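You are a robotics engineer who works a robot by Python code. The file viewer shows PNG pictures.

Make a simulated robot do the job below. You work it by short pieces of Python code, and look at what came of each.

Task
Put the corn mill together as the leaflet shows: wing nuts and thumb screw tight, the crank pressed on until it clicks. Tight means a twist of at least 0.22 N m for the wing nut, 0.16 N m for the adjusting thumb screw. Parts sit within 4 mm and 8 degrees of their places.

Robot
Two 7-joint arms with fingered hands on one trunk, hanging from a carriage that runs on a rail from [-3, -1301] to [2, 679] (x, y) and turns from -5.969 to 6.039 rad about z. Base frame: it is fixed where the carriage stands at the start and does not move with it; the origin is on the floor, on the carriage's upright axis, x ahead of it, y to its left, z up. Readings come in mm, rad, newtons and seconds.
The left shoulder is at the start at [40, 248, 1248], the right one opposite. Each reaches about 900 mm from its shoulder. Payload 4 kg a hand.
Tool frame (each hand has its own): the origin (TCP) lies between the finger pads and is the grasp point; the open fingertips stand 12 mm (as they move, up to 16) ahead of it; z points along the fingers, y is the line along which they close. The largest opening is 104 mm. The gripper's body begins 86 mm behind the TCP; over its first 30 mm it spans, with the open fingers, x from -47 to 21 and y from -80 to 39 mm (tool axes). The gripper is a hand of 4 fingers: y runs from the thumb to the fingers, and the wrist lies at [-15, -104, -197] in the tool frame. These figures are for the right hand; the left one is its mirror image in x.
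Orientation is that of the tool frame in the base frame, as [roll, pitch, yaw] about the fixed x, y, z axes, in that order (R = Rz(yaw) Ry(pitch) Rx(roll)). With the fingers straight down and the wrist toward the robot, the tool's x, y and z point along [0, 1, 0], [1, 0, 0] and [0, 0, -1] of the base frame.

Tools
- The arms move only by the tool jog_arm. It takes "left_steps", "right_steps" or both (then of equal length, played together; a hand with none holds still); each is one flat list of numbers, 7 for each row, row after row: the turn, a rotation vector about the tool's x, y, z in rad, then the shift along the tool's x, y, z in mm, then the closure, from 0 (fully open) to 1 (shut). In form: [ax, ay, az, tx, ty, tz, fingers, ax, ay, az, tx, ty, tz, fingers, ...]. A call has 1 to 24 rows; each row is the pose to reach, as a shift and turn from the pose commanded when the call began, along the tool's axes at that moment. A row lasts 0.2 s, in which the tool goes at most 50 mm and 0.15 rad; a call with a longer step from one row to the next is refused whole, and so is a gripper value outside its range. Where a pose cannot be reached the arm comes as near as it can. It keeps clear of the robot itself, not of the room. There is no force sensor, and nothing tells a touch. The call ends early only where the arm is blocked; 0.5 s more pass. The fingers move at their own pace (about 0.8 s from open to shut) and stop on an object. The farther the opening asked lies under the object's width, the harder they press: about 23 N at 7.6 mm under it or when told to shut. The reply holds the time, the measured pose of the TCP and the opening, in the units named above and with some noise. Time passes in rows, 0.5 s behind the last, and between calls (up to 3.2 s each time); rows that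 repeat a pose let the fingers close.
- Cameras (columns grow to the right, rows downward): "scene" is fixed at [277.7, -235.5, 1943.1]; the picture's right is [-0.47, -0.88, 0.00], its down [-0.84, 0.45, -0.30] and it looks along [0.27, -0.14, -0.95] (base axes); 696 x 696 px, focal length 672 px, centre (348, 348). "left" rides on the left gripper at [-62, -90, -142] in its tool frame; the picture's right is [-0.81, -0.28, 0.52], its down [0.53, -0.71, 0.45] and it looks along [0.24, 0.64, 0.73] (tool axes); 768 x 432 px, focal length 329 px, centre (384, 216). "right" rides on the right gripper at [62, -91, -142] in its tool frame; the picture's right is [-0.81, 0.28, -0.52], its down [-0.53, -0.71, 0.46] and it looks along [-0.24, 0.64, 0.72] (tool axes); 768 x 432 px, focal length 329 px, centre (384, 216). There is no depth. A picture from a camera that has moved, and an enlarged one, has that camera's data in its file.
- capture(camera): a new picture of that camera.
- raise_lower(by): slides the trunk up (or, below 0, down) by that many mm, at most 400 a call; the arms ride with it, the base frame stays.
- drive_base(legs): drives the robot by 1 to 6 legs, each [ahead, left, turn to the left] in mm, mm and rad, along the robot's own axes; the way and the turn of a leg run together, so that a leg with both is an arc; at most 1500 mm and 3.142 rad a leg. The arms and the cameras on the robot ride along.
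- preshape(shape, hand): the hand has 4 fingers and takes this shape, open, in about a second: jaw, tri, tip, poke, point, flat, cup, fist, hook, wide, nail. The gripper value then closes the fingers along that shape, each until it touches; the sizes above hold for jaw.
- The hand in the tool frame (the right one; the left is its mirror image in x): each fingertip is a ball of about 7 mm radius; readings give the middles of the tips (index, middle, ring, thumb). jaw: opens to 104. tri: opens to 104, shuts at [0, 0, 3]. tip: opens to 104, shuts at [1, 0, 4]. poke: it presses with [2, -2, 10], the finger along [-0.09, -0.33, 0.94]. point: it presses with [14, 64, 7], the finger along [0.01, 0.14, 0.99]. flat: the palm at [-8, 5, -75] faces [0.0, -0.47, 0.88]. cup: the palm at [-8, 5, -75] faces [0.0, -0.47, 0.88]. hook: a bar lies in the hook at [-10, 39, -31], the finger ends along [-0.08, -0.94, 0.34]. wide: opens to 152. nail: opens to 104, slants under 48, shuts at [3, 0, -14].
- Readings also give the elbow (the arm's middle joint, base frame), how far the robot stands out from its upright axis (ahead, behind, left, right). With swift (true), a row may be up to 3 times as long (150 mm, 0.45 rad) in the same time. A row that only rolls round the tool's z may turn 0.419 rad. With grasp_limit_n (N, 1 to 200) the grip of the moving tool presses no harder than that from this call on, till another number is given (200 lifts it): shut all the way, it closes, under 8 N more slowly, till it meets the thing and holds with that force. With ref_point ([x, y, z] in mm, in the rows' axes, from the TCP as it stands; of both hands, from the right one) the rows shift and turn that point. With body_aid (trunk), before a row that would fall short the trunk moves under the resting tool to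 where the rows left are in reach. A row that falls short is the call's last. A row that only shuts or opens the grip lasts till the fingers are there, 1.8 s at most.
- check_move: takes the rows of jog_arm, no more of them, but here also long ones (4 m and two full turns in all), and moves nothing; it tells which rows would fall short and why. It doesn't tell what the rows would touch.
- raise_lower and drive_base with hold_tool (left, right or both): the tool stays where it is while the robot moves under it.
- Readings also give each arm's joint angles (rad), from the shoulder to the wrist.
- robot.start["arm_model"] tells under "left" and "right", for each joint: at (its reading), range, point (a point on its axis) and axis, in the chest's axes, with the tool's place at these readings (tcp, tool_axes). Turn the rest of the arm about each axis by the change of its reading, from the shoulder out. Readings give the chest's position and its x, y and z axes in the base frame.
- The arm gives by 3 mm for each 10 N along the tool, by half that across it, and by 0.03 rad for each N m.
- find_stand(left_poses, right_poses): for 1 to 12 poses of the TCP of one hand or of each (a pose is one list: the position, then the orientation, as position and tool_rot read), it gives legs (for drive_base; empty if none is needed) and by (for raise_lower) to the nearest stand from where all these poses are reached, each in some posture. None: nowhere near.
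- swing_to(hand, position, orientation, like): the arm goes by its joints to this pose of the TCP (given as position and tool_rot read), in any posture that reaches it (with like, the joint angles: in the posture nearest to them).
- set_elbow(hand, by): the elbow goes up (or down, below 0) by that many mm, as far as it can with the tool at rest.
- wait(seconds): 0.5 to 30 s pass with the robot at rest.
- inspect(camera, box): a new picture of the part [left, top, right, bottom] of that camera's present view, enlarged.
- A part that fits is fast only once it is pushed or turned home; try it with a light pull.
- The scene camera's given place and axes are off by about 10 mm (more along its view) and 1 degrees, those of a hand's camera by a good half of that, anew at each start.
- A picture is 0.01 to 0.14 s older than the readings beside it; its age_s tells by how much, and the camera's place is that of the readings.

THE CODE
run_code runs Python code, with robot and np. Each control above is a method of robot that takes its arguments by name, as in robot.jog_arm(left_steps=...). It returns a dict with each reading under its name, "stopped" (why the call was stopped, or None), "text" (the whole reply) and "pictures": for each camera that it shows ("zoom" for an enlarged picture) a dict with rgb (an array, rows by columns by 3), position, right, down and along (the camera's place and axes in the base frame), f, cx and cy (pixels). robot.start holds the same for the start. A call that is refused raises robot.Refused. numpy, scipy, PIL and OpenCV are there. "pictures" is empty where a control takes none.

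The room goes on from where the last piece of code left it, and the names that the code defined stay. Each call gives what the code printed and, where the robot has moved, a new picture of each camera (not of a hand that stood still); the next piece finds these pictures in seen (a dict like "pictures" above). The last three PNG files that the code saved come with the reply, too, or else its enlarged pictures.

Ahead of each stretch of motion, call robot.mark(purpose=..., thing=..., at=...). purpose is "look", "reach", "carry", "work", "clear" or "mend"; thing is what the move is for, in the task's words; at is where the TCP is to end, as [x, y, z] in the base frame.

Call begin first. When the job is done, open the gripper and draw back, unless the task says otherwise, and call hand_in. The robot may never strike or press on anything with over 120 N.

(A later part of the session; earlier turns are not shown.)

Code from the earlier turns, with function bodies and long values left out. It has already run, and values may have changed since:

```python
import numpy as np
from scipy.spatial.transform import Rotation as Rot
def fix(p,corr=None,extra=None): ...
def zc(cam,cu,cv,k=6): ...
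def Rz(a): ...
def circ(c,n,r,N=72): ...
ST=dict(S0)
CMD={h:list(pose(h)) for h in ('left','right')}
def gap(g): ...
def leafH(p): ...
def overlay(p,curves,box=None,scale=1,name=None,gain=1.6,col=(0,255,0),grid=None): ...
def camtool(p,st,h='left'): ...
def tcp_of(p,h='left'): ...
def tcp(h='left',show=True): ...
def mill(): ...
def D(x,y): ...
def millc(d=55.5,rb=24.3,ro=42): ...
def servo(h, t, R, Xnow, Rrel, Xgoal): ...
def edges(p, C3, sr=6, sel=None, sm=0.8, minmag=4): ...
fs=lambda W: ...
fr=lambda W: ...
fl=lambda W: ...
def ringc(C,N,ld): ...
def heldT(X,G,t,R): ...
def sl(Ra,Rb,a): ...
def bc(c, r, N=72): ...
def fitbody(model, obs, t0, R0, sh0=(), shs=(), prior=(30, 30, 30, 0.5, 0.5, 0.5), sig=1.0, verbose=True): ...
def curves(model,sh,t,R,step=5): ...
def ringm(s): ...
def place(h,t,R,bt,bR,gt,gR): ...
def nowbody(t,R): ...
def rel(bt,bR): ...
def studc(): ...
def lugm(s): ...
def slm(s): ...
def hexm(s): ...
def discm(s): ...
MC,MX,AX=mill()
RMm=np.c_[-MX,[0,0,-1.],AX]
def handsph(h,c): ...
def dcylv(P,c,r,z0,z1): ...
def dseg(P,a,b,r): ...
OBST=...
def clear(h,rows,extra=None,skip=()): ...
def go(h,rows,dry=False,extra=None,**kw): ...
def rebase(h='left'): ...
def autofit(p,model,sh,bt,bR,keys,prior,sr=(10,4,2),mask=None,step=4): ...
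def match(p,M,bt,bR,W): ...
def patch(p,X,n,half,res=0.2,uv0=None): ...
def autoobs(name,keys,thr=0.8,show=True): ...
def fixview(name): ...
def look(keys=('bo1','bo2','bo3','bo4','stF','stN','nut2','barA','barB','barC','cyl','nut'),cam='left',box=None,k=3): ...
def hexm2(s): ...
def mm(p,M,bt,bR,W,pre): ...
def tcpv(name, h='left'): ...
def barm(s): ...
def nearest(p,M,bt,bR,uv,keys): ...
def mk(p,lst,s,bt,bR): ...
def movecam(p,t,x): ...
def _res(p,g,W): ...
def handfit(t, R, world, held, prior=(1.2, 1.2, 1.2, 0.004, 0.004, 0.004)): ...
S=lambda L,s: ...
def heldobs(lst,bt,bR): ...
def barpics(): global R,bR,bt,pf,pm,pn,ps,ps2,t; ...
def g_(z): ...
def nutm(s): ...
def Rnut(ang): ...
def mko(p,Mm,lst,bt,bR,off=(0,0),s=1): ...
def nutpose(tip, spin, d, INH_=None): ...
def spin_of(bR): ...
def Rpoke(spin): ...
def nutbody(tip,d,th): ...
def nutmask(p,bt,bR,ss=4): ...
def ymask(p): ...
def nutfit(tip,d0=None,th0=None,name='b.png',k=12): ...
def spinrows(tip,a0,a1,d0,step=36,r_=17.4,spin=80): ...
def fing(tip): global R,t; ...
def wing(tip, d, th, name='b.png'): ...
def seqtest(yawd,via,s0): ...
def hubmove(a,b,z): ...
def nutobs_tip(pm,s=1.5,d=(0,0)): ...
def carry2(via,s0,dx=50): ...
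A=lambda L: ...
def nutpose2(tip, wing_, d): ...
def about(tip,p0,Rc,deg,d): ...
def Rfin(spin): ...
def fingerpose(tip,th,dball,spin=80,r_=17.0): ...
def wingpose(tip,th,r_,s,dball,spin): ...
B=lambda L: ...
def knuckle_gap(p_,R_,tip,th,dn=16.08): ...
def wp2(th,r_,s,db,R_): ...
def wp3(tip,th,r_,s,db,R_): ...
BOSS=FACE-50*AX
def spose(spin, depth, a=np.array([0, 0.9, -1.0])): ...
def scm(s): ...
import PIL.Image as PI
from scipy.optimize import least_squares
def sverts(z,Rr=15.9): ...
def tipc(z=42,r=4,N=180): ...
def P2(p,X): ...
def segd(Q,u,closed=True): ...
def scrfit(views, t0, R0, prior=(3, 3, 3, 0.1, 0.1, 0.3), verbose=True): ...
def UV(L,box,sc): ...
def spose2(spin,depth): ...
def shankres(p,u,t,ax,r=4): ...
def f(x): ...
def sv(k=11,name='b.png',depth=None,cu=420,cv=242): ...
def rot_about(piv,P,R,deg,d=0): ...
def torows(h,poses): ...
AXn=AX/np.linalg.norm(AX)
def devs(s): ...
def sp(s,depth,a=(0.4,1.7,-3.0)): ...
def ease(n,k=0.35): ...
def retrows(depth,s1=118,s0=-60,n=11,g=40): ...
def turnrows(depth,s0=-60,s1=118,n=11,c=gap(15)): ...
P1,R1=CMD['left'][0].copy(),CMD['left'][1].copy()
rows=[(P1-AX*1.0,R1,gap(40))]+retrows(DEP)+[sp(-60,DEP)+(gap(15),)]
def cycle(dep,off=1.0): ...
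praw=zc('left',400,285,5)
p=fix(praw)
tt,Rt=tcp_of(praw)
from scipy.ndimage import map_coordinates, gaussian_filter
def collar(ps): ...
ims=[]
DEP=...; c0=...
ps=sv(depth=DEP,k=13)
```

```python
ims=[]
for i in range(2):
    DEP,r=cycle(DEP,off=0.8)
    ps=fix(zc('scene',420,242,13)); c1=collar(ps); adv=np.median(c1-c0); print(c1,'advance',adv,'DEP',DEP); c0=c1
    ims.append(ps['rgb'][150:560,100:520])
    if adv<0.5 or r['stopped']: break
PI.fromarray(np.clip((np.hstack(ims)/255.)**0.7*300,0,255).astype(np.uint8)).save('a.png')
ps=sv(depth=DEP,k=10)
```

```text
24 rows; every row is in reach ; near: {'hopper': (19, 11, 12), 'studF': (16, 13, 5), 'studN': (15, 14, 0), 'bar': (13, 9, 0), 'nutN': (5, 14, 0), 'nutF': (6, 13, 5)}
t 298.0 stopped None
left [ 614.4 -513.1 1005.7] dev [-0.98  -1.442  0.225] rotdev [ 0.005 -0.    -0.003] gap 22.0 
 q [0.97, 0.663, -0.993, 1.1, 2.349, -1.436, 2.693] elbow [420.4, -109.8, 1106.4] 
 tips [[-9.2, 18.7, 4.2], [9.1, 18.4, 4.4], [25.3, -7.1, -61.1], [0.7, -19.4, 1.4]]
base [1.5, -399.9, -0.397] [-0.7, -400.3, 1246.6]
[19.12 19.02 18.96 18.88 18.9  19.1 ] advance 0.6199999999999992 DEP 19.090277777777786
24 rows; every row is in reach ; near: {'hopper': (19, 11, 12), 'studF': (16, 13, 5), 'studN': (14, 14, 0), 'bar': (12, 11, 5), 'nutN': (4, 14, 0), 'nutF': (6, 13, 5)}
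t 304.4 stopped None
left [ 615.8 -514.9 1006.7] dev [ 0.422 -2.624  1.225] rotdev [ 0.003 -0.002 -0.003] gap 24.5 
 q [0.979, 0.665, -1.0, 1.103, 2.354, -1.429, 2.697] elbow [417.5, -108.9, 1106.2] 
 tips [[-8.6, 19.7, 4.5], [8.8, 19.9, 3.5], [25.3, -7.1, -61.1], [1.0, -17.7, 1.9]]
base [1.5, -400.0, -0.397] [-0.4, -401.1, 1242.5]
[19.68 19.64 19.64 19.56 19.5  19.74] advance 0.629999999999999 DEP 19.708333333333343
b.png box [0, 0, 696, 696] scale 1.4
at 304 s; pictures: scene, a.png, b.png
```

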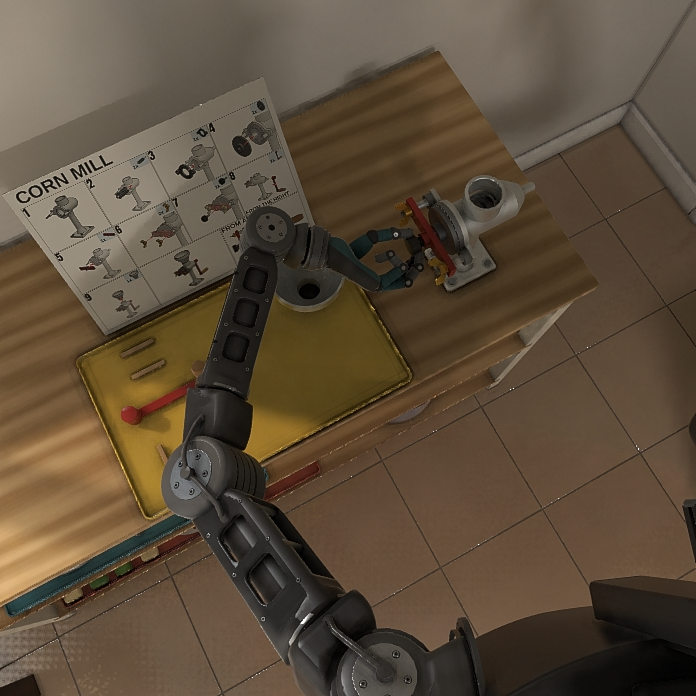

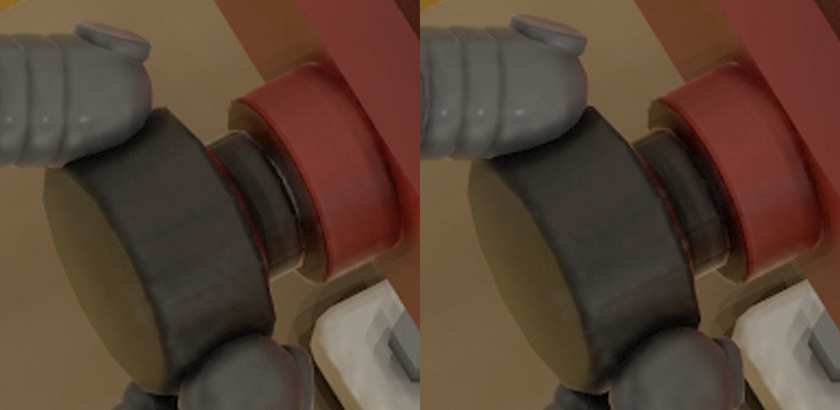

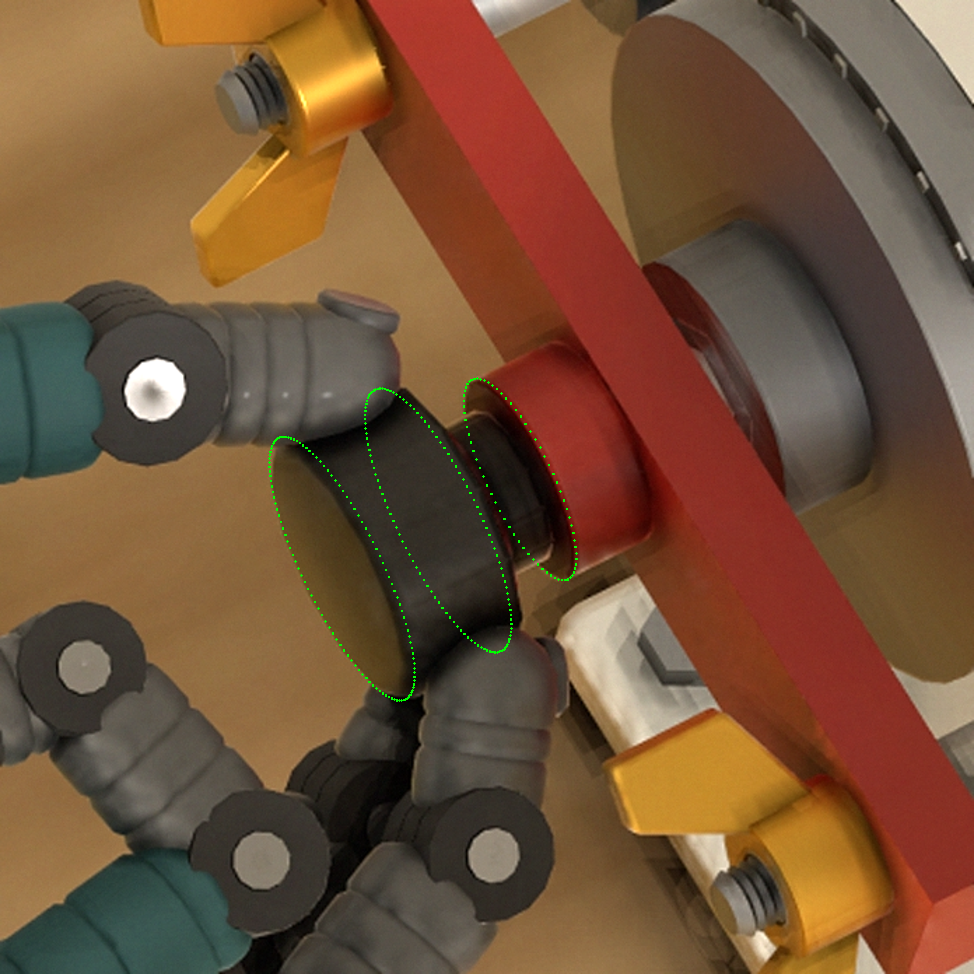

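```python
def hv(name='a.png'):
    praw=zc('left',396,282,6); p=fix(praw); tt,Rt=tcp_of(praw)
    overlay(p,[circ(tt+Rt@np.array([0.4,1.7,-3.0]),Rt[:,2],15.7,24)],box=[100,0,700,432],scale=1.6,name=name,gain=3.0)
    return p
pA=hv('a.png')
rows=turnrows(DEP+0.8,n=13,c=1.0)
r=go('left',rows,swift=True); DEP+=178/360*1.25
pB=hv('c.png')
ps=fix(zc('scene',420,242,13)); c1=collar(ps); adv=np.median(c1-c0); print(c1,'advance',adv,'DEP',DEP); c0=c1
ps=sv(depth=DEP,k=13)
```

```text
a.png box [100, 0, 700, 432] scale 1.6
13 rows; every row is in reach ; near: {'hopper': (19, 13, 12), 'studF': (32, 7, 4), 'studN': (30, 2, 8), 'bar': (12, 10, 0), 'nutN': (20, 11, 0), 'nutF': (20, 8, 4)}
t 307.6 stopped None
left [ 612.8 -515.8 1002.1] dev [ 0.585 -1.816 -2.826] rotdev [ 0.005  0.006 -0.003] gap 23.3 
 q [0.18, 0.468, -0.375, 1.593, -0.26, 0.354, 1.967] elbow [258.2, -92.9, 960.8] 
 tips [[-8.6, 19.7, 4.5], [10.3, 18.0, 3.1], [25.7, -3.9, -65.8], [-1.9, -18.3, 3.1]]
base [1.5, -399.9, -0.397] [-1.5, -400.1, 1244.9]
c.png box [100, 0, 700, 432] scale 1.6
[20.48 20.26 20.08 20.1  20.2  20.52] advance 0.6600000000000001 DEP 20.3263888888889
b.png box [0, 0, 696, 696] scale 1.4
at 308 s; pictures: scene, left, a.png, c.png, b.png
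```

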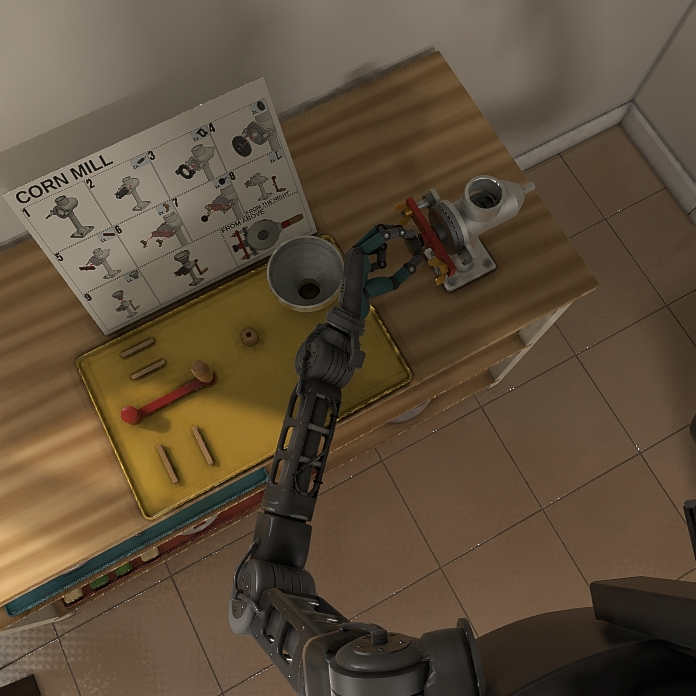

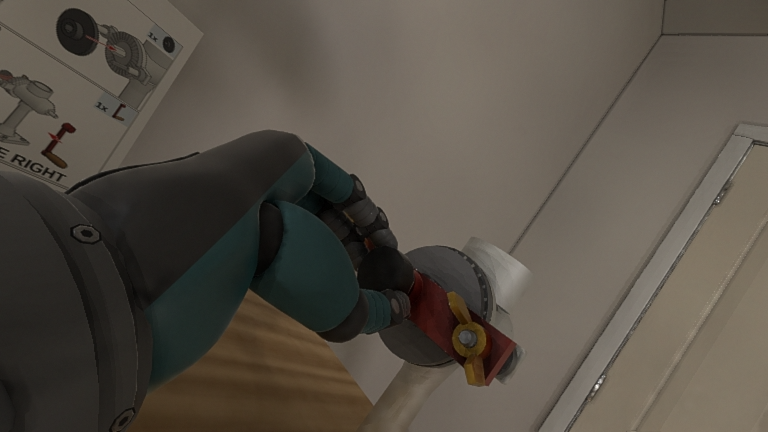

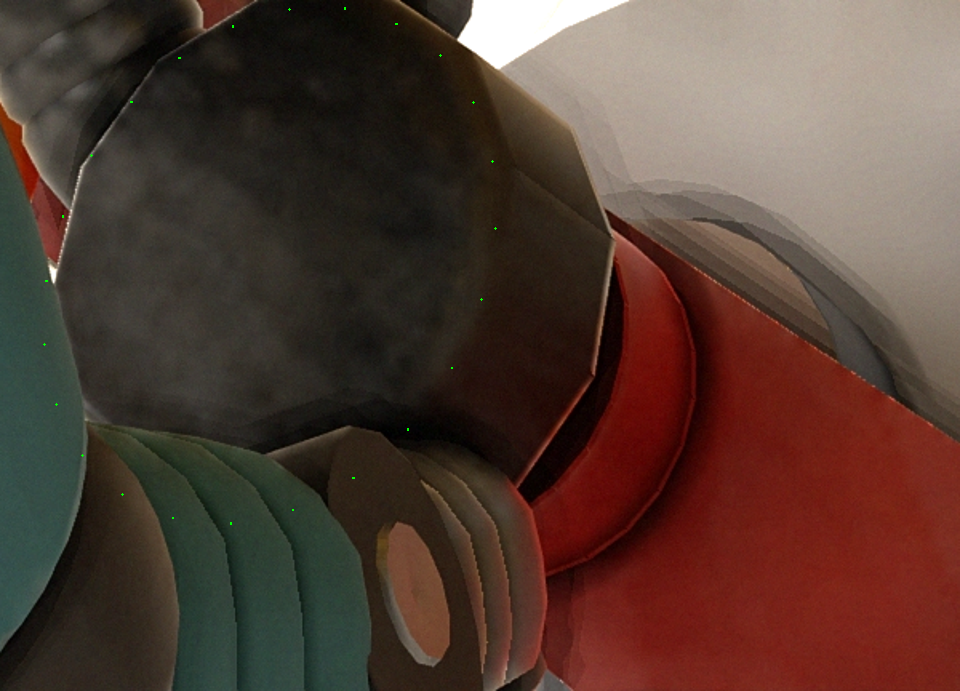

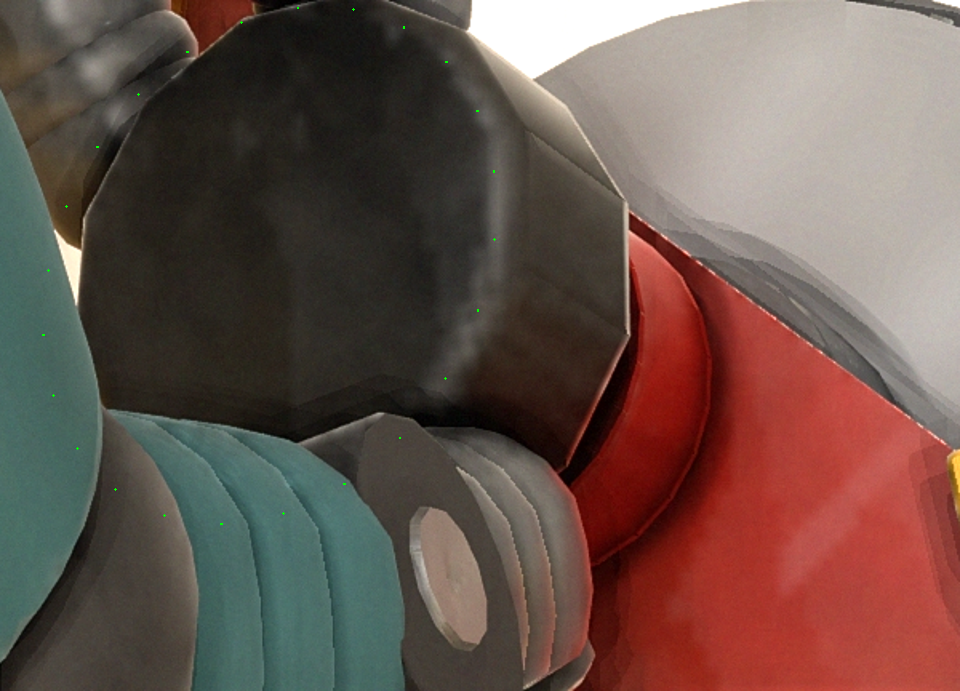

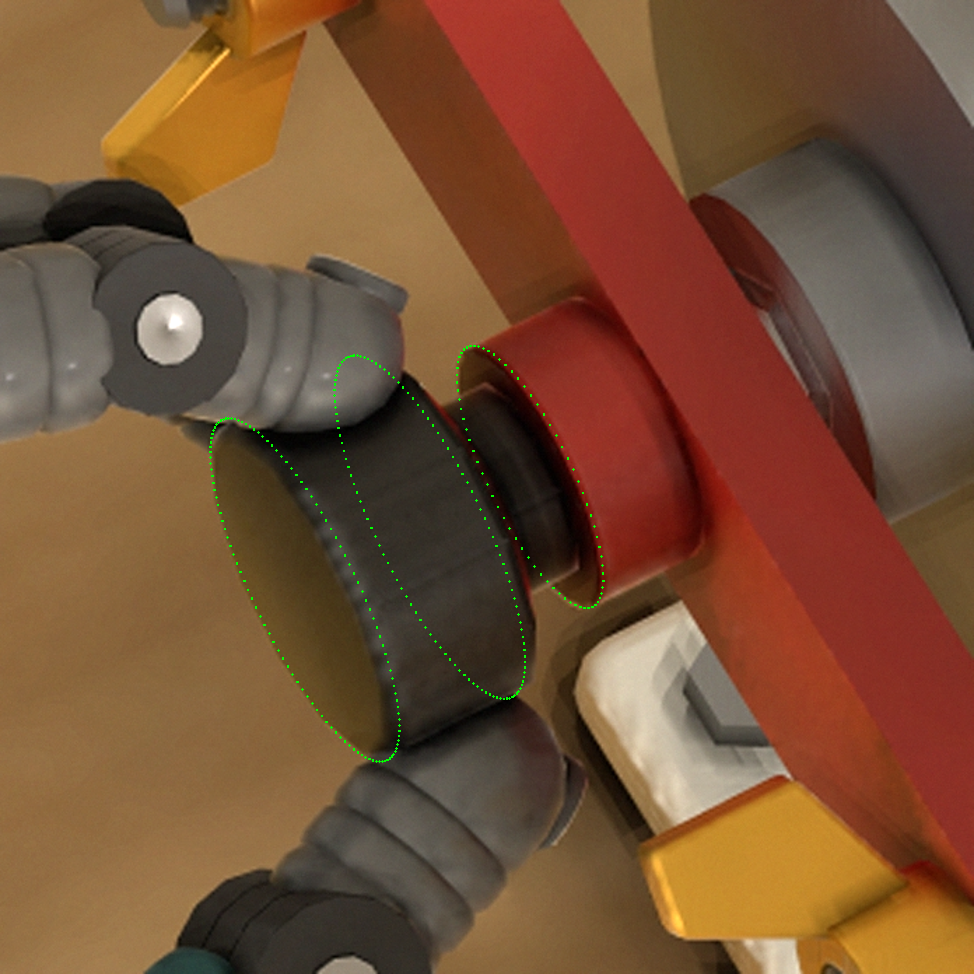

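```python
def headphase(p,bot):
    # phase (deg mod 30, about AX, in RMm frame) from the picked lower vertices; lateral place free
    def f(x):
        R=RMm@Rz(np.radians(x[0])); t=BOSS+AXn*(DEP-42)+RMm@np.r_[x[1],x[2],0]
        Q=P2(p,t+sverts(13.3)@R.T); res=[x[1]/2,x[2]/2]
        for u in bot:
            i=np.argmin(((Q-u)**2).sum(1)); res+=list((Q[i]-u)/1.5)
        return res
    best=min((least_squares(f,[a,0,0]) for a in range(0,30,5)),key=lambda s:s.cost)
    return round(best.x[0]%30,1),best.x[1:].round(1),round(best.cost,1)
print('before',headphase(pA,UV([(572,126),(614,237),(594,375)],[100,0],1.6)))
print('after',headphase(pB,UV([(565,103),(628,202),(628,335),(566,467)],[100,0],1.6)))
D=DEP+0.8
rows=[sp(118,D)+(gap(40),)]*1+[sp(118-70*u,D)+(gap(40),) for u in ease(5)]+[sp(48,D)+(1.0,)]*3+[sp(48+40*u,D)+(1.0,) for u in ease(7)]
r=go('left',rows,swift=True)
pC=hv('c.png')
ps=fix(zc('scene',420,242,13)); c1=collar(ps); adv=np.median(c1-c0); print(c1,'advance',adv,'DEP',DEP); c0=c1
ps=sv(depth=DEP,k=13)
```

```text
before (np.float64(15.5), array([-0.9,  1. ]), np.float64(0.5))
after (np.float64(3.5), array([-1. ,  0.6]), np.float64(1.6))
16 rows; every row is in reach ; near: {'hopper': (19, 1, 12), 'studF': (16, 4, 4), 'studN': (14, 3, 0), 'bar': (12, 2, 5), 'nutN': (3, 3, 0), 'nutF': (5, 2, 5)}
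t 312.6 stopped None
left [ 612.2 -514.2 1004. ] dev [ 0.015 -0.401 -1.763] rotdev [ 0.004  0.008 -0.001] gap 23.2 
 q [0.284, 0.73, -0.604, 1.791, -0.056, -0.079, 2.414] elbow [295.1, -35.1, 1009.4] 
 tips [[-8.3, 19.5, 4.1], [10.2, 18.9, 3.0], [24.5, -4.4, -65.3], [-5.9, -17.0, 1.7]]
base [1.5, -399.9, -0.397] [-1.5, -399.9, 1245.1]
c.png box [100, 0, 700, 432] scale 1.6
[17.88 20.24 20.24 20.16 20.14 19.68] advance -0.040000000000000924 DEP 20.3263888888889
b.png box [0, 0, 696, 696] scale 1.4
at 313 s; pictures: scene, left, c.png, b.png
```

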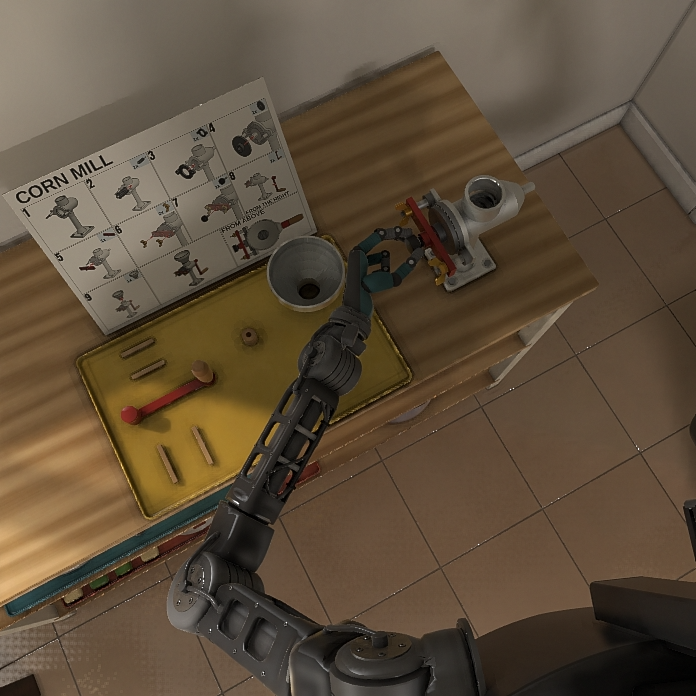

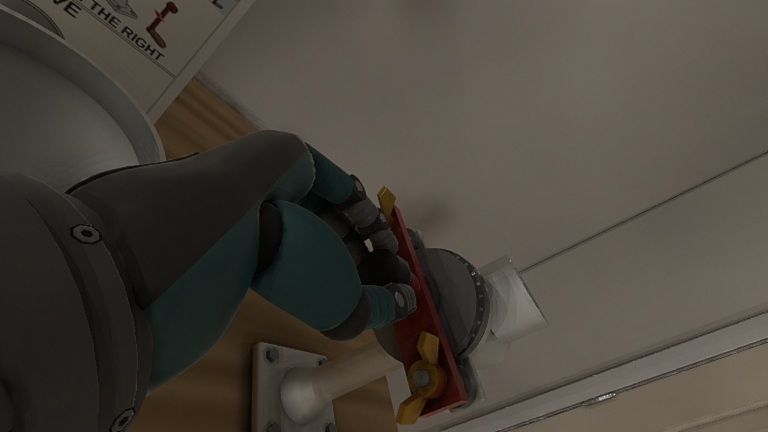

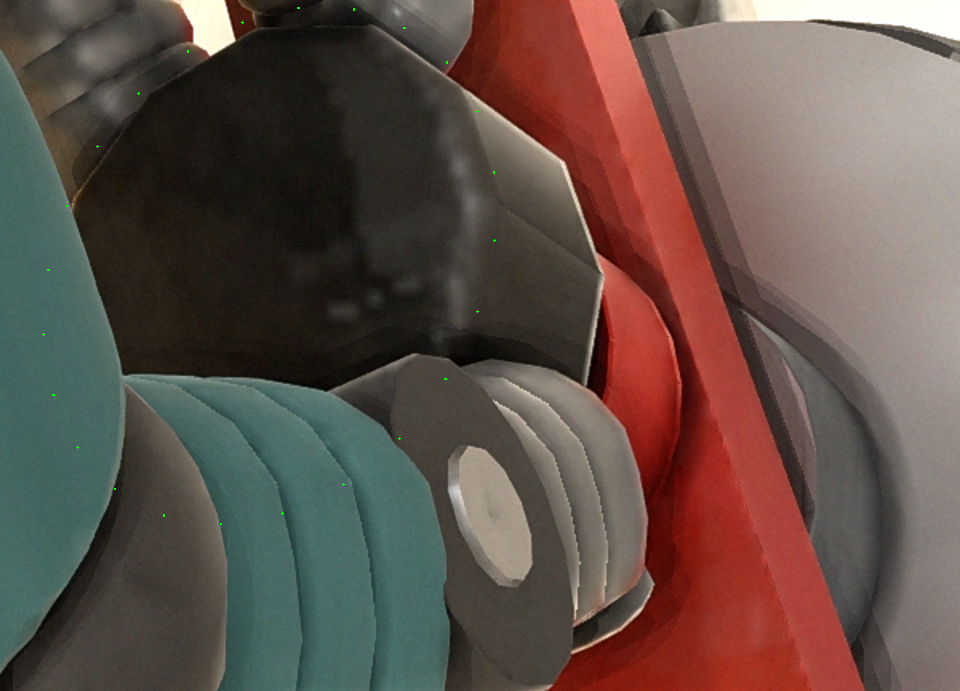

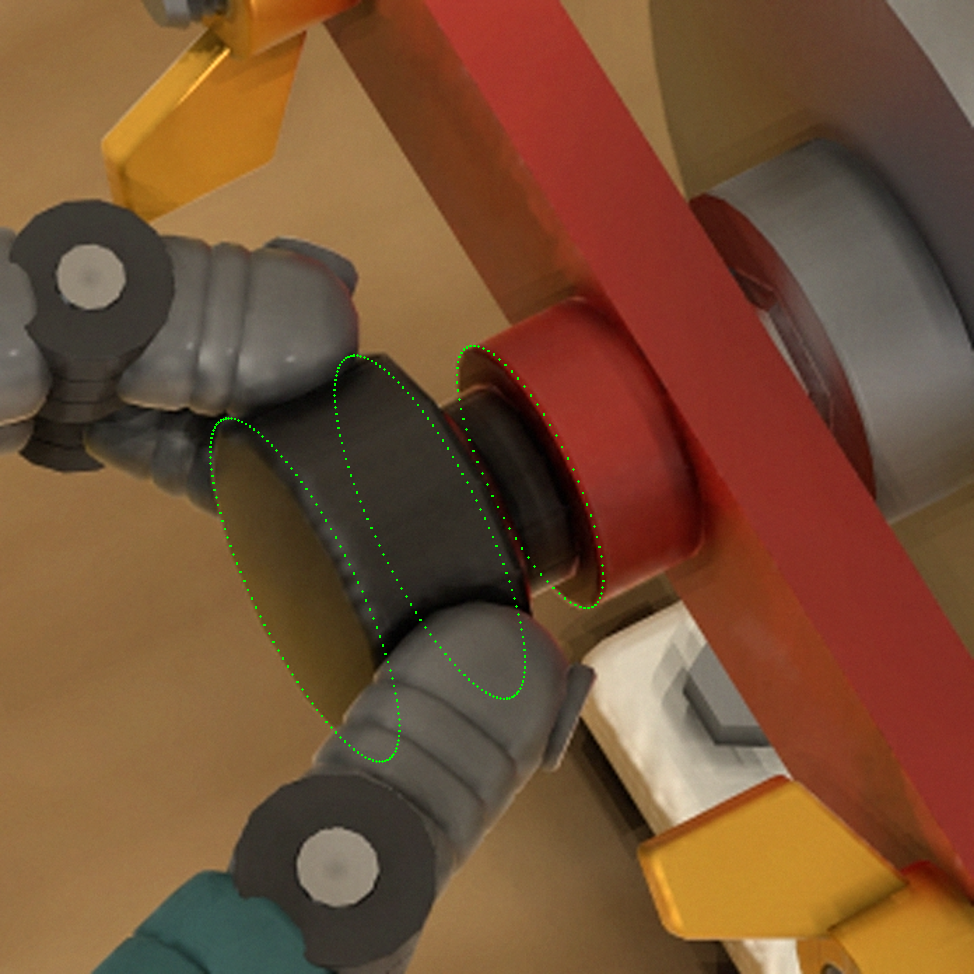

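```python
print('now',headphase(pC,UV([(565,161),(604,272)],[100,0],1.6)))
for i in range(2): tcp('left')
print(r['text'][:1500])
```

```text
now (np.float64(14.1), array([ 0.7, -0. ]), np.float64(0.6))
tcp [ 611.886 -515.294 1005.8  ] dev [-0.299 -1.495  0.037] rotdev [ 0.003  0.007 -0.003]
tcp [ 611.886 -515.294 1005.8  ] dev [-0.299 -1.495  0.037] rotdev [ 0.003  0.007 -0.003]
time: 312.6
left_position: [612.2, -514.2, 1004.0]
left_tool_rot: [-1.665, 1.528, 3.044]
left_finger_gap: 23.2
left_shape: tri
left_fingertips: [[-8.3, 19.5, 4.1], [10.2, 18.9, 3.0], [24.5, -4.4, -65.3], [-5.9, -17.0, 1.7]]
left_joint angles: [0.284, 0.73, -0.604, 1.791, -0.056, -0.079, 2.414]
left_elbow: [295.1, -35.1, 1009.4]
right_position: [228.6, -891.9, 1195.1]
right_tool_rot: [3.141, 0.0, 1.178]
right_finger_gap: 103.4
right_shape: jaw
right_fingertips: [[5.8, 57.6, 3.7], [-11.2, 59.0, 3.8], [-26.9, 59.8, 0.2], [0.4, -59.7, 2.4]]
right_joint angles: [0.386, 1.147, 0.304, 2.332, 1.279, -1.862, 0.599]
right_elbow: [-102.3, -951.5, 1138.4]
left joints allow a turn about the tool's z of: [6.283, -3.142]
trunk travel left (down, up): [-447.0, 316.0]
robot x, y, heading: [1.5, -399.9, -0.397]
stands out: [654.0, 94.0, 535.0, 629.0]
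chest position: [-1.5, -399.9, 1245.1]
chest axes: [[0.924, -0.3824, -0.0004], [0.3824, 0.924, 0.0001], [0.0004, -0.0002, 1.0]]
at 313 s; pictures: none, as the robot has not moved
```

```python
rows=[sp(88+20*u,D)+(1.0,) for u in ease(4)]
r=go('left',rows)
pD=hv('c.png')
BG1=[robot.capture(camera='left')['pictures']['left']]+[zc('left',u,v,4) for u,v in ((640,100),(660,350),(420,70),(100,60))]
tcp('left')
ps=fix(zc('scene',420,242,13)); c1=collar(ps); adv=np.median(c1-c0); print(c1,'advance',adv,'DEP',DEP); c0=c1
ps=sv(depth=DEP,k=13)
```

```text
4 rows; every row is in reach ; near: {'hopper': (28, 4, 12), 'studF': (33, 3, 7), 'studN': (33, 3, 0), 'bar': (12, 1, 0), 'nutN': (20, 2, 0), 'nutF': (21, 4, 5)}
t 313.9 stopped None
left [ 611.3 -515.  1013.6] dev [-0.853 -1.078  8.396] rotdev [-0.006 -0.006 -0.006] gap 22.9 
 q [0.18, 0.536, -0.415, 1.689, -0.26, 0.197, 2.155] elbow [264.6, -74.4, 969.9] 
 tips [[-7.9, 12.4, 2.0], [9.7, 20.2, 2.9], [24.5, -4.4, -65.3], [-2.8, -14.2, 1.9]]
base [1.5, -400.0, -0.397] [-1.2, -400.0, 1245.1]
c.png box [100, 0, 700, 432] scale 1.6
tcp [ 610.471 -515.058 1012.431] dev [-1.682 -1.136  7.227] rotdev [-0.006 -0.003 -0.006]
[20.38 20.26 20.24 20.18 20.12 20.4 ] advance 0.02000000000000135 DEP 20.3263888888889
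b.png box [0, 0, 696, 696] scale 1.4
at 314 s; pictures: scene, left, c.png, b.png
```

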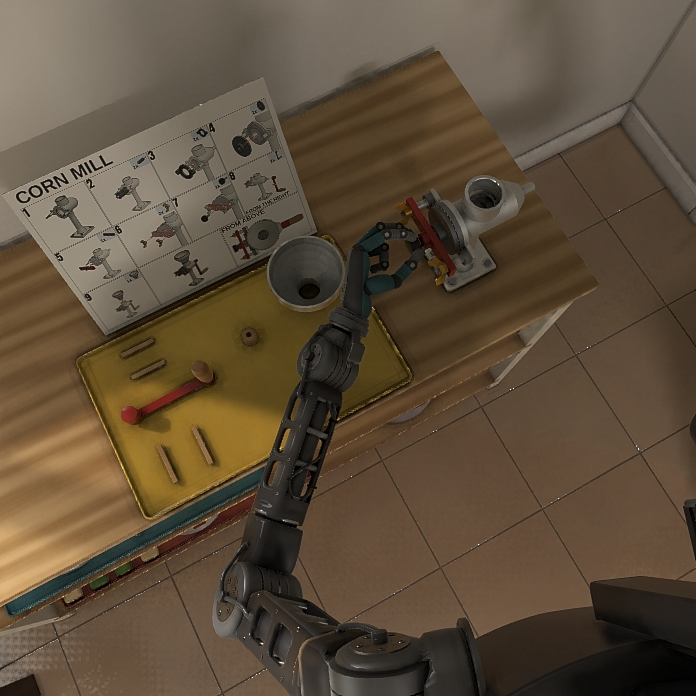

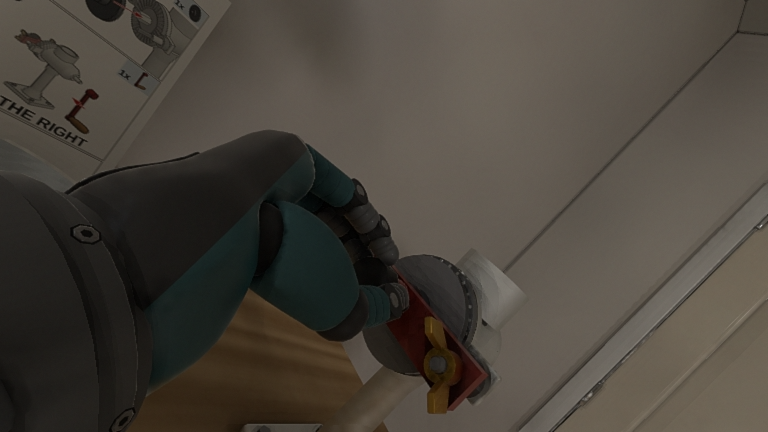

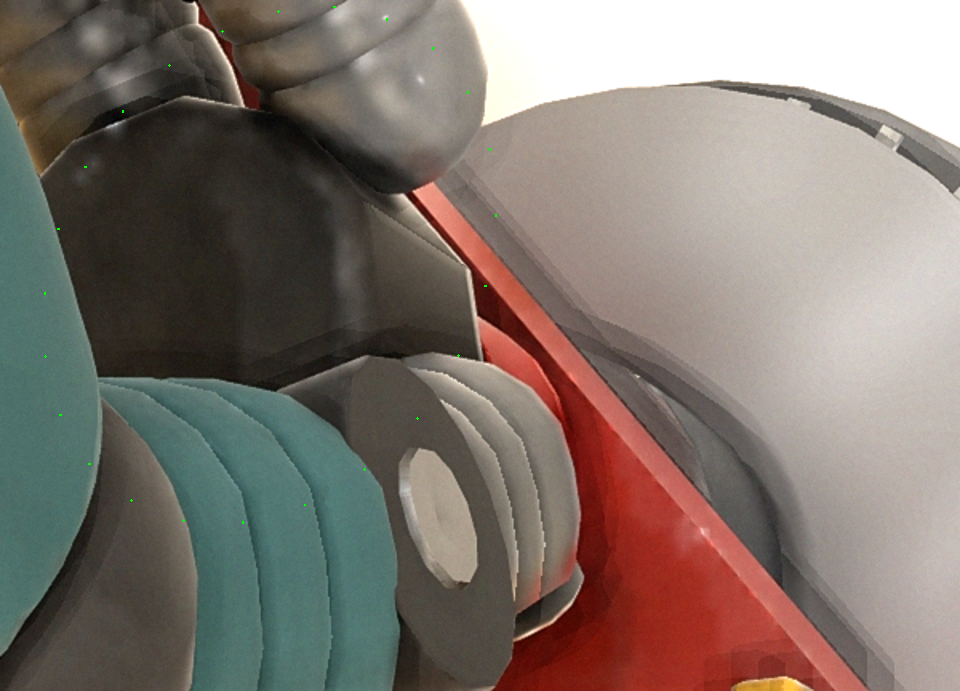

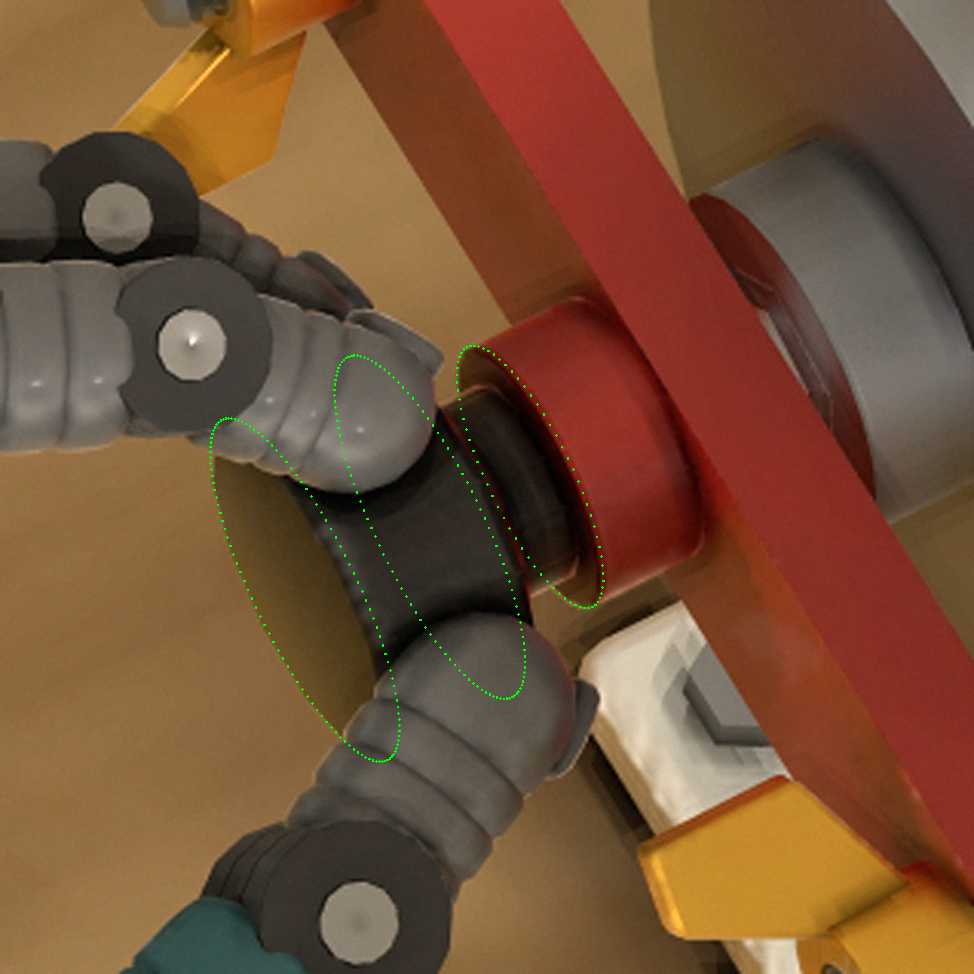

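```python
def headphase2(p,top,bot):
    def f(x):
        R=RMm@Rz(np.radians(x[0])); t=BOSS+AXn*(DEP-42)+RMm@np.r_[x[1],x[2],0]
        res=[x[1]/2,x[2]/2]
        for z,L in ((0,top),(13.3,bot)):
            Q=P2(p,t+sverts(z)@R.T)
            for u in L:
                i=np.argmin(((Q-u)**2).sum(1)); res+=list((Q[i]-u)/1.5)
        return res
    best=min((least_squares(f,[a,0,0]) for a in range(0,30,5)),key=lambda s:s.cost)
    return round(best.x[0]%30,1),best.x[1:].round(1),round(best.cost,1)
print('C',headphase2(pC,UV([(256,29),(375,26),(150,92)],[100,0],1.6),UV([(565,161),(604,272)],[100,0],1.6)))
print('D',headphase2(pD,UV([(186,96),(75,141)],[100,0],1.6),UV([(467,268)],[100,0],1.6)))
q1=np.array(ST['left_joint angles'])
rows=[sp(108,D)+(gap(43),)]*2
r=go('left',rows)
BG2=[robot.capture(camera='left')['pictures']['left']]+[zc('left',u,v,4) for u,v in ((640,100),(660,350),(420,70),(100,60))]
tcp('left'); pE=hv('c.png')
```

```text
C (np.float64(13.4), array([ 1.2, -0.2]), np.float64(13.3))
D (np.float64(13.5), array([0.1, 1.1]), np.float64(6.0))
2 rows; every row is in reach ; near: {'hopper': (28, 2, 12), 'studF': (14, 1, 5), 'studN': (15, 2, 0), 'bar': (12, 2, 5), 'nutN': (4, 1, 0), 'nutF': (4, 2, 5)}
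t 315.1 stopped None
left [ 612.5 -515.8 1005.1] dev [ 0.347 -1.878 -0.104] rotdev [-0.001  0.001 -0.004] gap 43.3 
 q [0.182, 0.532, -0.419, 1.672, -0.26, 0.202, 2.154] elbow [264.8, -79.0, 967.0] 
 tips [[-8.1, 29.0, 3.5], [9.3, 27.1, 3.0], [24.8, -6.7, -56.7], [-0.5, -29.4, 3.1]]
base [1.5, -399.9, -0.397] [-1.2, -400.1, 1245.0]
tcp [ 612.28  -516.566 1005.352] dev [ 0.127 -2.643  0.148] rotdev [ 0.001  0.002 -0.004]
c.png box [100, 0, 700, 432] scale 1.6
at 315 s; pictures: scene, left, c.png
```

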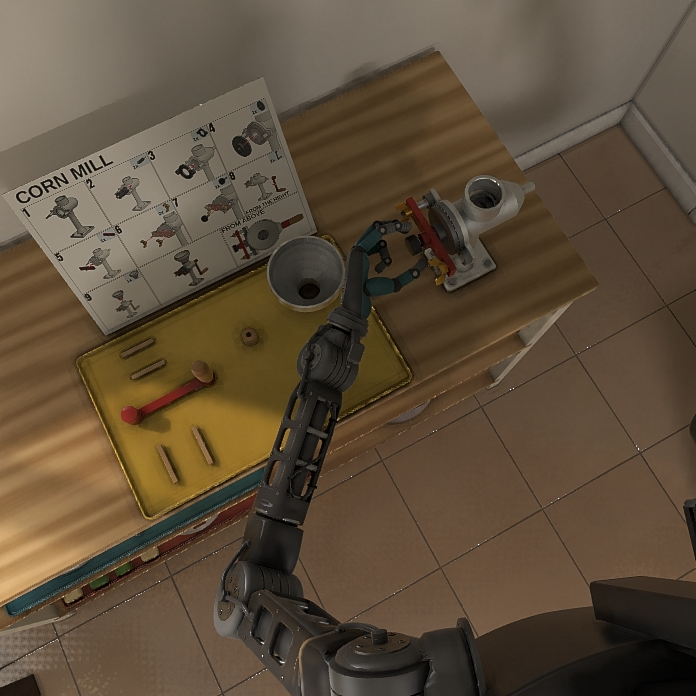

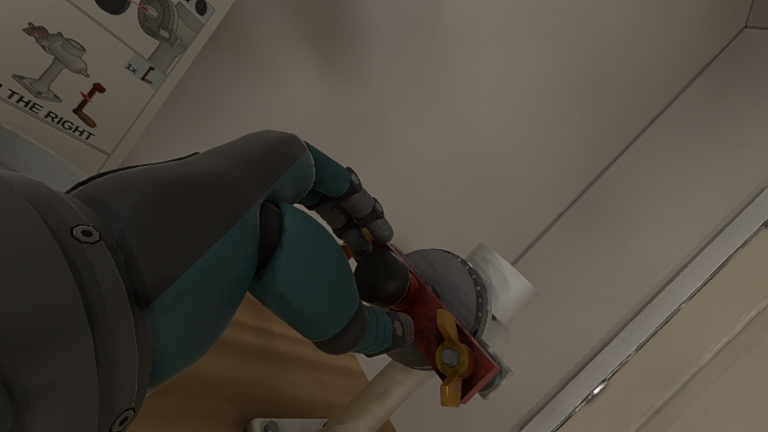

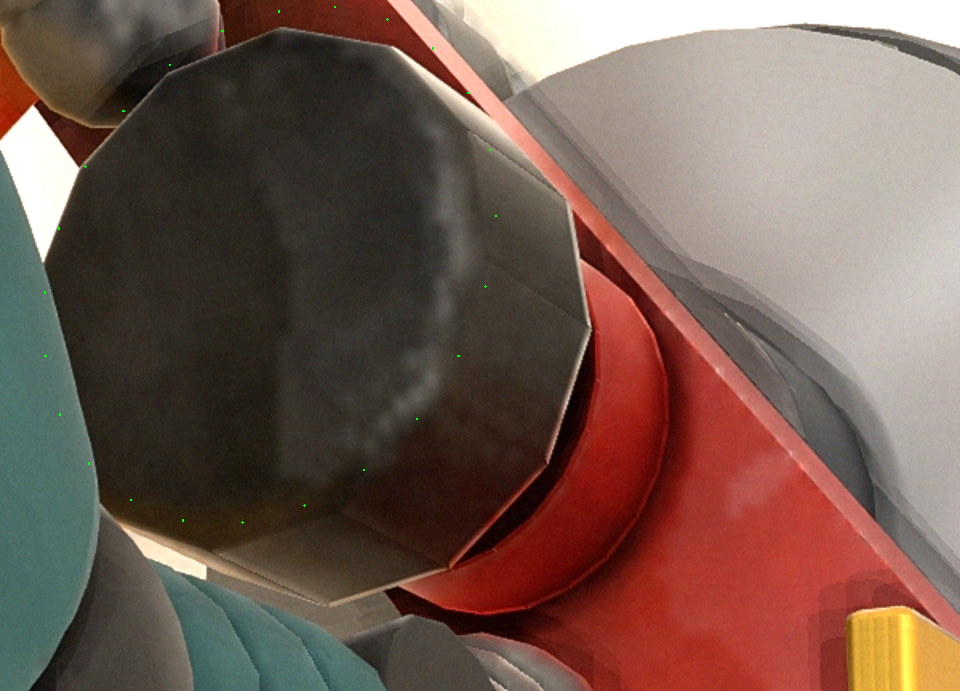

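```python
print('E',headphase2(pE,UV([(283,27),(392,47),(170,73),(82,168),(468,130)],[100,0],1.6),UV([(570,205),(592,328),(548,462),(450,568),(330,605)],[100,0],1.6)))
q2=np.array(ST['left_joint angles']); print(q1-q2)
AM=robot.start['arm_model']['left']
def fkall(q):
    pts=np.array(AM['point'],float); axs=np.array(AM['axis'],float); axs/=np.linalg.norm(axs,axis=1)[:,None]
    t=np.array(AM['tcp'],float); R=np.array(AM['tool_axes'],float).T
    for i in range(7):
        Q=Rot.from_rotvec(axs[i]*(q[i]-AM['at'][i])).as_matrix()
        pts[i+1:]=pts[i]+(pts[i+1:]-pts[i])@Q.T; axs[i+1:]=axs[i+1:]@Q.T; t=pts[i]+Q@(t-pts[i]); R=Q@R
    return pts,axs,t,R
Cax=np.array(ST['chest axes']).T; Cp=np.array(ST['chest position'])
pts,axs,t2,R2=fkall(q2); _,_,t1,R1=fkall(q1)
print('dt tool',R2.T@(t1-t2),'drot tool',Rot.from_matrix(R2.T@R1).as_rotvec())
J=np.r_[np.cross(axs,t2-pts).T/1000,axs.T]
Jt=np.r_[R2.T@J[:3],R2.T@J[3:]]
print(Jt.round(2))
print('tau for Fx=-1',(-Jt[0]).round(2))
```

```text
E (np.float64(14.5), array([1.1, 0.6]), np.float64(29.7))
[-0.002  0.004  0.004  0.017  0.    -0.005  0.001]
dt tool [-7.248  0.347 -0.189] drot tool [-0.    -0.005  0.008]
[[-0.48  0.16 -0.18 -0.53 -0.06 -0.18 -0.04]
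 [ 0.39  0.1   0.45 -0.1   0.04 -0.12  0.01]
 [ 0.09 -0.31 -0.33  0.16 -0.03  0.05 -0.01]
 [-0.12  0.11 -0.91  0.32 -0.17  0.55 -0.  ]
 [-0.36  0.92 -0.06 -0.72 -0.68 -0.67 -0.6 ]
 [ 0.93  0.37  0.41  0.61 -0.72  0.5  -0.8 ]]
tau for Fx=-1 [ 0.48 -0.16  0.18  0.53  0.06  0.18  0.04]
at 315 s; pictures: none, as the robot has not moved
```

```python
import cv2
def pairs(a,b,n=60):
    A=cv2.cvtColor(a['rgb'],cv2.COLOR_RGB2GRAY); B=cv2.cvtColor(b['rgb'],cv2.COLOR_RGB2GRAY)
    A=cv2.GaussianBlur(A,(0,0),1.5); B=cv2.GaussianBlur(B,(0,0),1.5)
    k=A.mean()/B.mean(); B=np.clip(B*k,0,255).astype(np.uint8)
    p0=cv2.goodFeaturesToTrack(A,n,0.05,20,blockSize=11)
    p1,st,er=cv2.calcOpticalFlowPyrLK(A,B,p0,None,winSize=(41,41),maxLevel=4)
    p2,st2,_=cv2.calcOpticalFlowPyrLK(B,A,p1,None,winSize=(41,41),maxLevel=4)
    ok=(st[:,0]==1)&(np.linalg.norm(p2-p0,axis=2)[:,0]<0.5)
    return p0[ok,0],p1[ok,0]
for a,b in zip(BG1[1:],BG2[1:]):
    u,v=pairs(a,b); print(len(u),np.median(v-u,0),np.std(v-u,0))
PI.fromarray(np.vstack([np.hstack([a['rgb'],b['rgb']]) for a,b in zip(BG1[1:],BG2[1:])])[::1,::1]).resize((1152,1296)).save('a.png')
```

```text
1 [9.325 0.015] [0. 0.]
6 [17.388 -7.298] [1.574 3.674]
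numpy/_core/fromnumeric.py:3860: RuntimeWarning: Mean of empty slice.
  return _methods._mean(a, axis=axis, dtype=dtype,
numpy/_core/_methods.py:136: RuntimeWarning: invalid value encountered in divide
  ret = um.true_divide(
numpy/_core/_methods.py:222: RuntimeWarning: Degrees of freedom <= 0 for slice
  ret = _var(a, axis=axis, dtype=dtype, out=out, ddof=ddof,
numpy/_core/_methods.py:180: RuntimeWarning: invalid value encountered in divide
  arrmean = um.true_divide(arrmean, div, out=arrmean,
numpy/_core/_methods.py:211: RuntimeWarning: invalid value encountered in divide
  ret = um.true_divide(
0 [nan nan] [nan nan]
43 [ 28.985 -25.896] [1.8   1.353]
at 315 s; pictures: a.png
```

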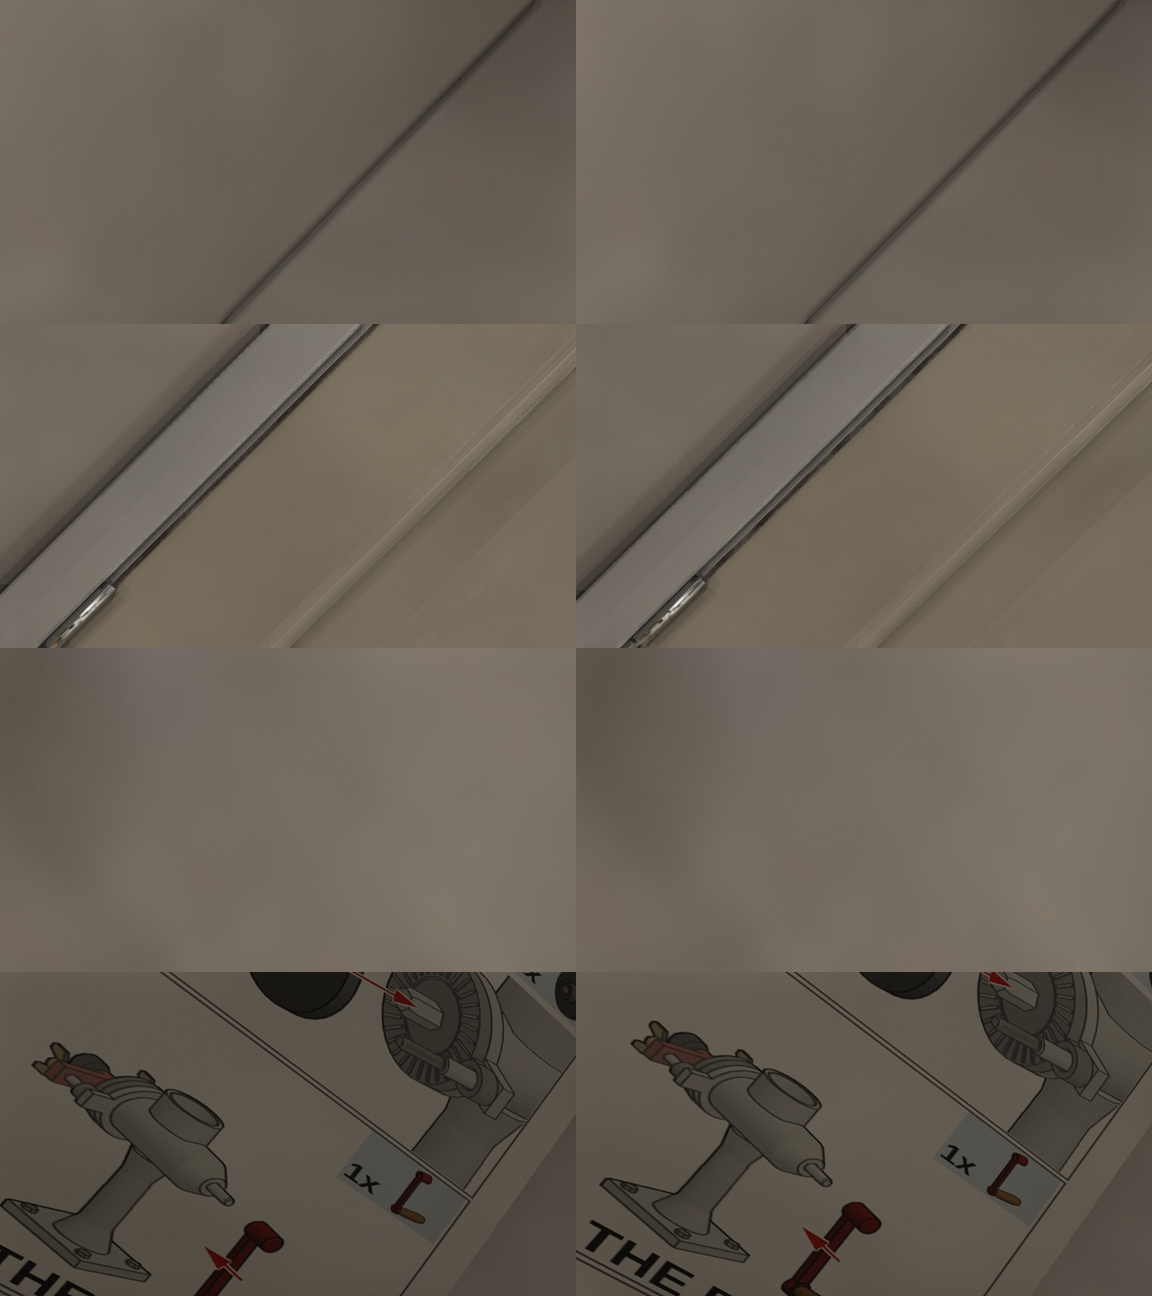

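```python
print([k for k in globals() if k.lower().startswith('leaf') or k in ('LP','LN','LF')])
print(OBST['leaflet'])
a,b=BG1[0],BG2[0]
u,v=pairs(a,b,200)
im=PI.fromarray(np.clip((a['rgb']/255.)**0.6*300,0,255).astype(np.uint8)).resize((1536,864)); from PIL import ImageDraw
d=ImageDraw.Draw(im)
for i,(x,y) in enumerate(zip(u,v)):
    d.line([tuple(2*x),tuple(2*x+4*(y-x))],fill=(0,255,0)); d.text(tuple(2*x),str(i),fill=(255,255,0))
im.save('a.png'); print(np.c_[np.arange(len(u)),u,v-u].round(1))
```

```text
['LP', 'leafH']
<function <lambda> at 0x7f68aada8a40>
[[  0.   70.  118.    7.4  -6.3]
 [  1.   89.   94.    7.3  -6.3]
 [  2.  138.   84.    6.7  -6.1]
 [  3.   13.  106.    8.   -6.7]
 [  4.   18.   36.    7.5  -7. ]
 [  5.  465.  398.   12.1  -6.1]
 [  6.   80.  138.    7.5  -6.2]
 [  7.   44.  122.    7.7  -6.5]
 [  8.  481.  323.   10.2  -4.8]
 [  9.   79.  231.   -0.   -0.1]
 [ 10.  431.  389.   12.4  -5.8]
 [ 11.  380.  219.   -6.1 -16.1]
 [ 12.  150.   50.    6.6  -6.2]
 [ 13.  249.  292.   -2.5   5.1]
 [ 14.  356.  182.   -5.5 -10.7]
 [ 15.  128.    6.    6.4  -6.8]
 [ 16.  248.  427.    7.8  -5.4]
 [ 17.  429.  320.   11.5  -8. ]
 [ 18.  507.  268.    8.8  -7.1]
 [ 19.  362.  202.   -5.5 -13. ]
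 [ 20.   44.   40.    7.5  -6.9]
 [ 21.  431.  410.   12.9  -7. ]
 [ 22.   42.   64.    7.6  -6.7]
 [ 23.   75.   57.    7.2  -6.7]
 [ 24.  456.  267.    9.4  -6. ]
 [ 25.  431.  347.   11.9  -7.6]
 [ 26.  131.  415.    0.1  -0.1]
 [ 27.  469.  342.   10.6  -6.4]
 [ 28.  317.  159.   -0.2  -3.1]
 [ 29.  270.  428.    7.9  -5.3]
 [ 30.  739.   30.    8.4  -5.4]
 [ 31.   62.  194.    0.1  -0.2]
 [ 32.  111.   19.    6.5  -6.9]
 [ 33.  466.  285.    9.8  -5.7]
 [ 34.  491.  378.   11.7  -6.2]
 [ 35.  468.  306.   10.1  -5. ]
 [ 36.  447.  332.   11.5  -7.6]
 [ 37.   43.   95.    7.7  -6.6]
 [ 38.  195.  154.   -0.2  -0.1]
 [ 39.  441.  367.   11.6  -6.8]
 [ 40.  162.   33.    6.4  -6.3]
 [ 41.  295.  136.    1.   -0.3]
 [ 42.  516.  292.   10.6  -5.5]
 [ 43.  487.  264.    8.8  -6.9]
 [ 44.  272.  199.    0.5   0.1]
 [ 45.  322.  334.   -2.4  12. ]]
at 315 s; pictures: a.png
```

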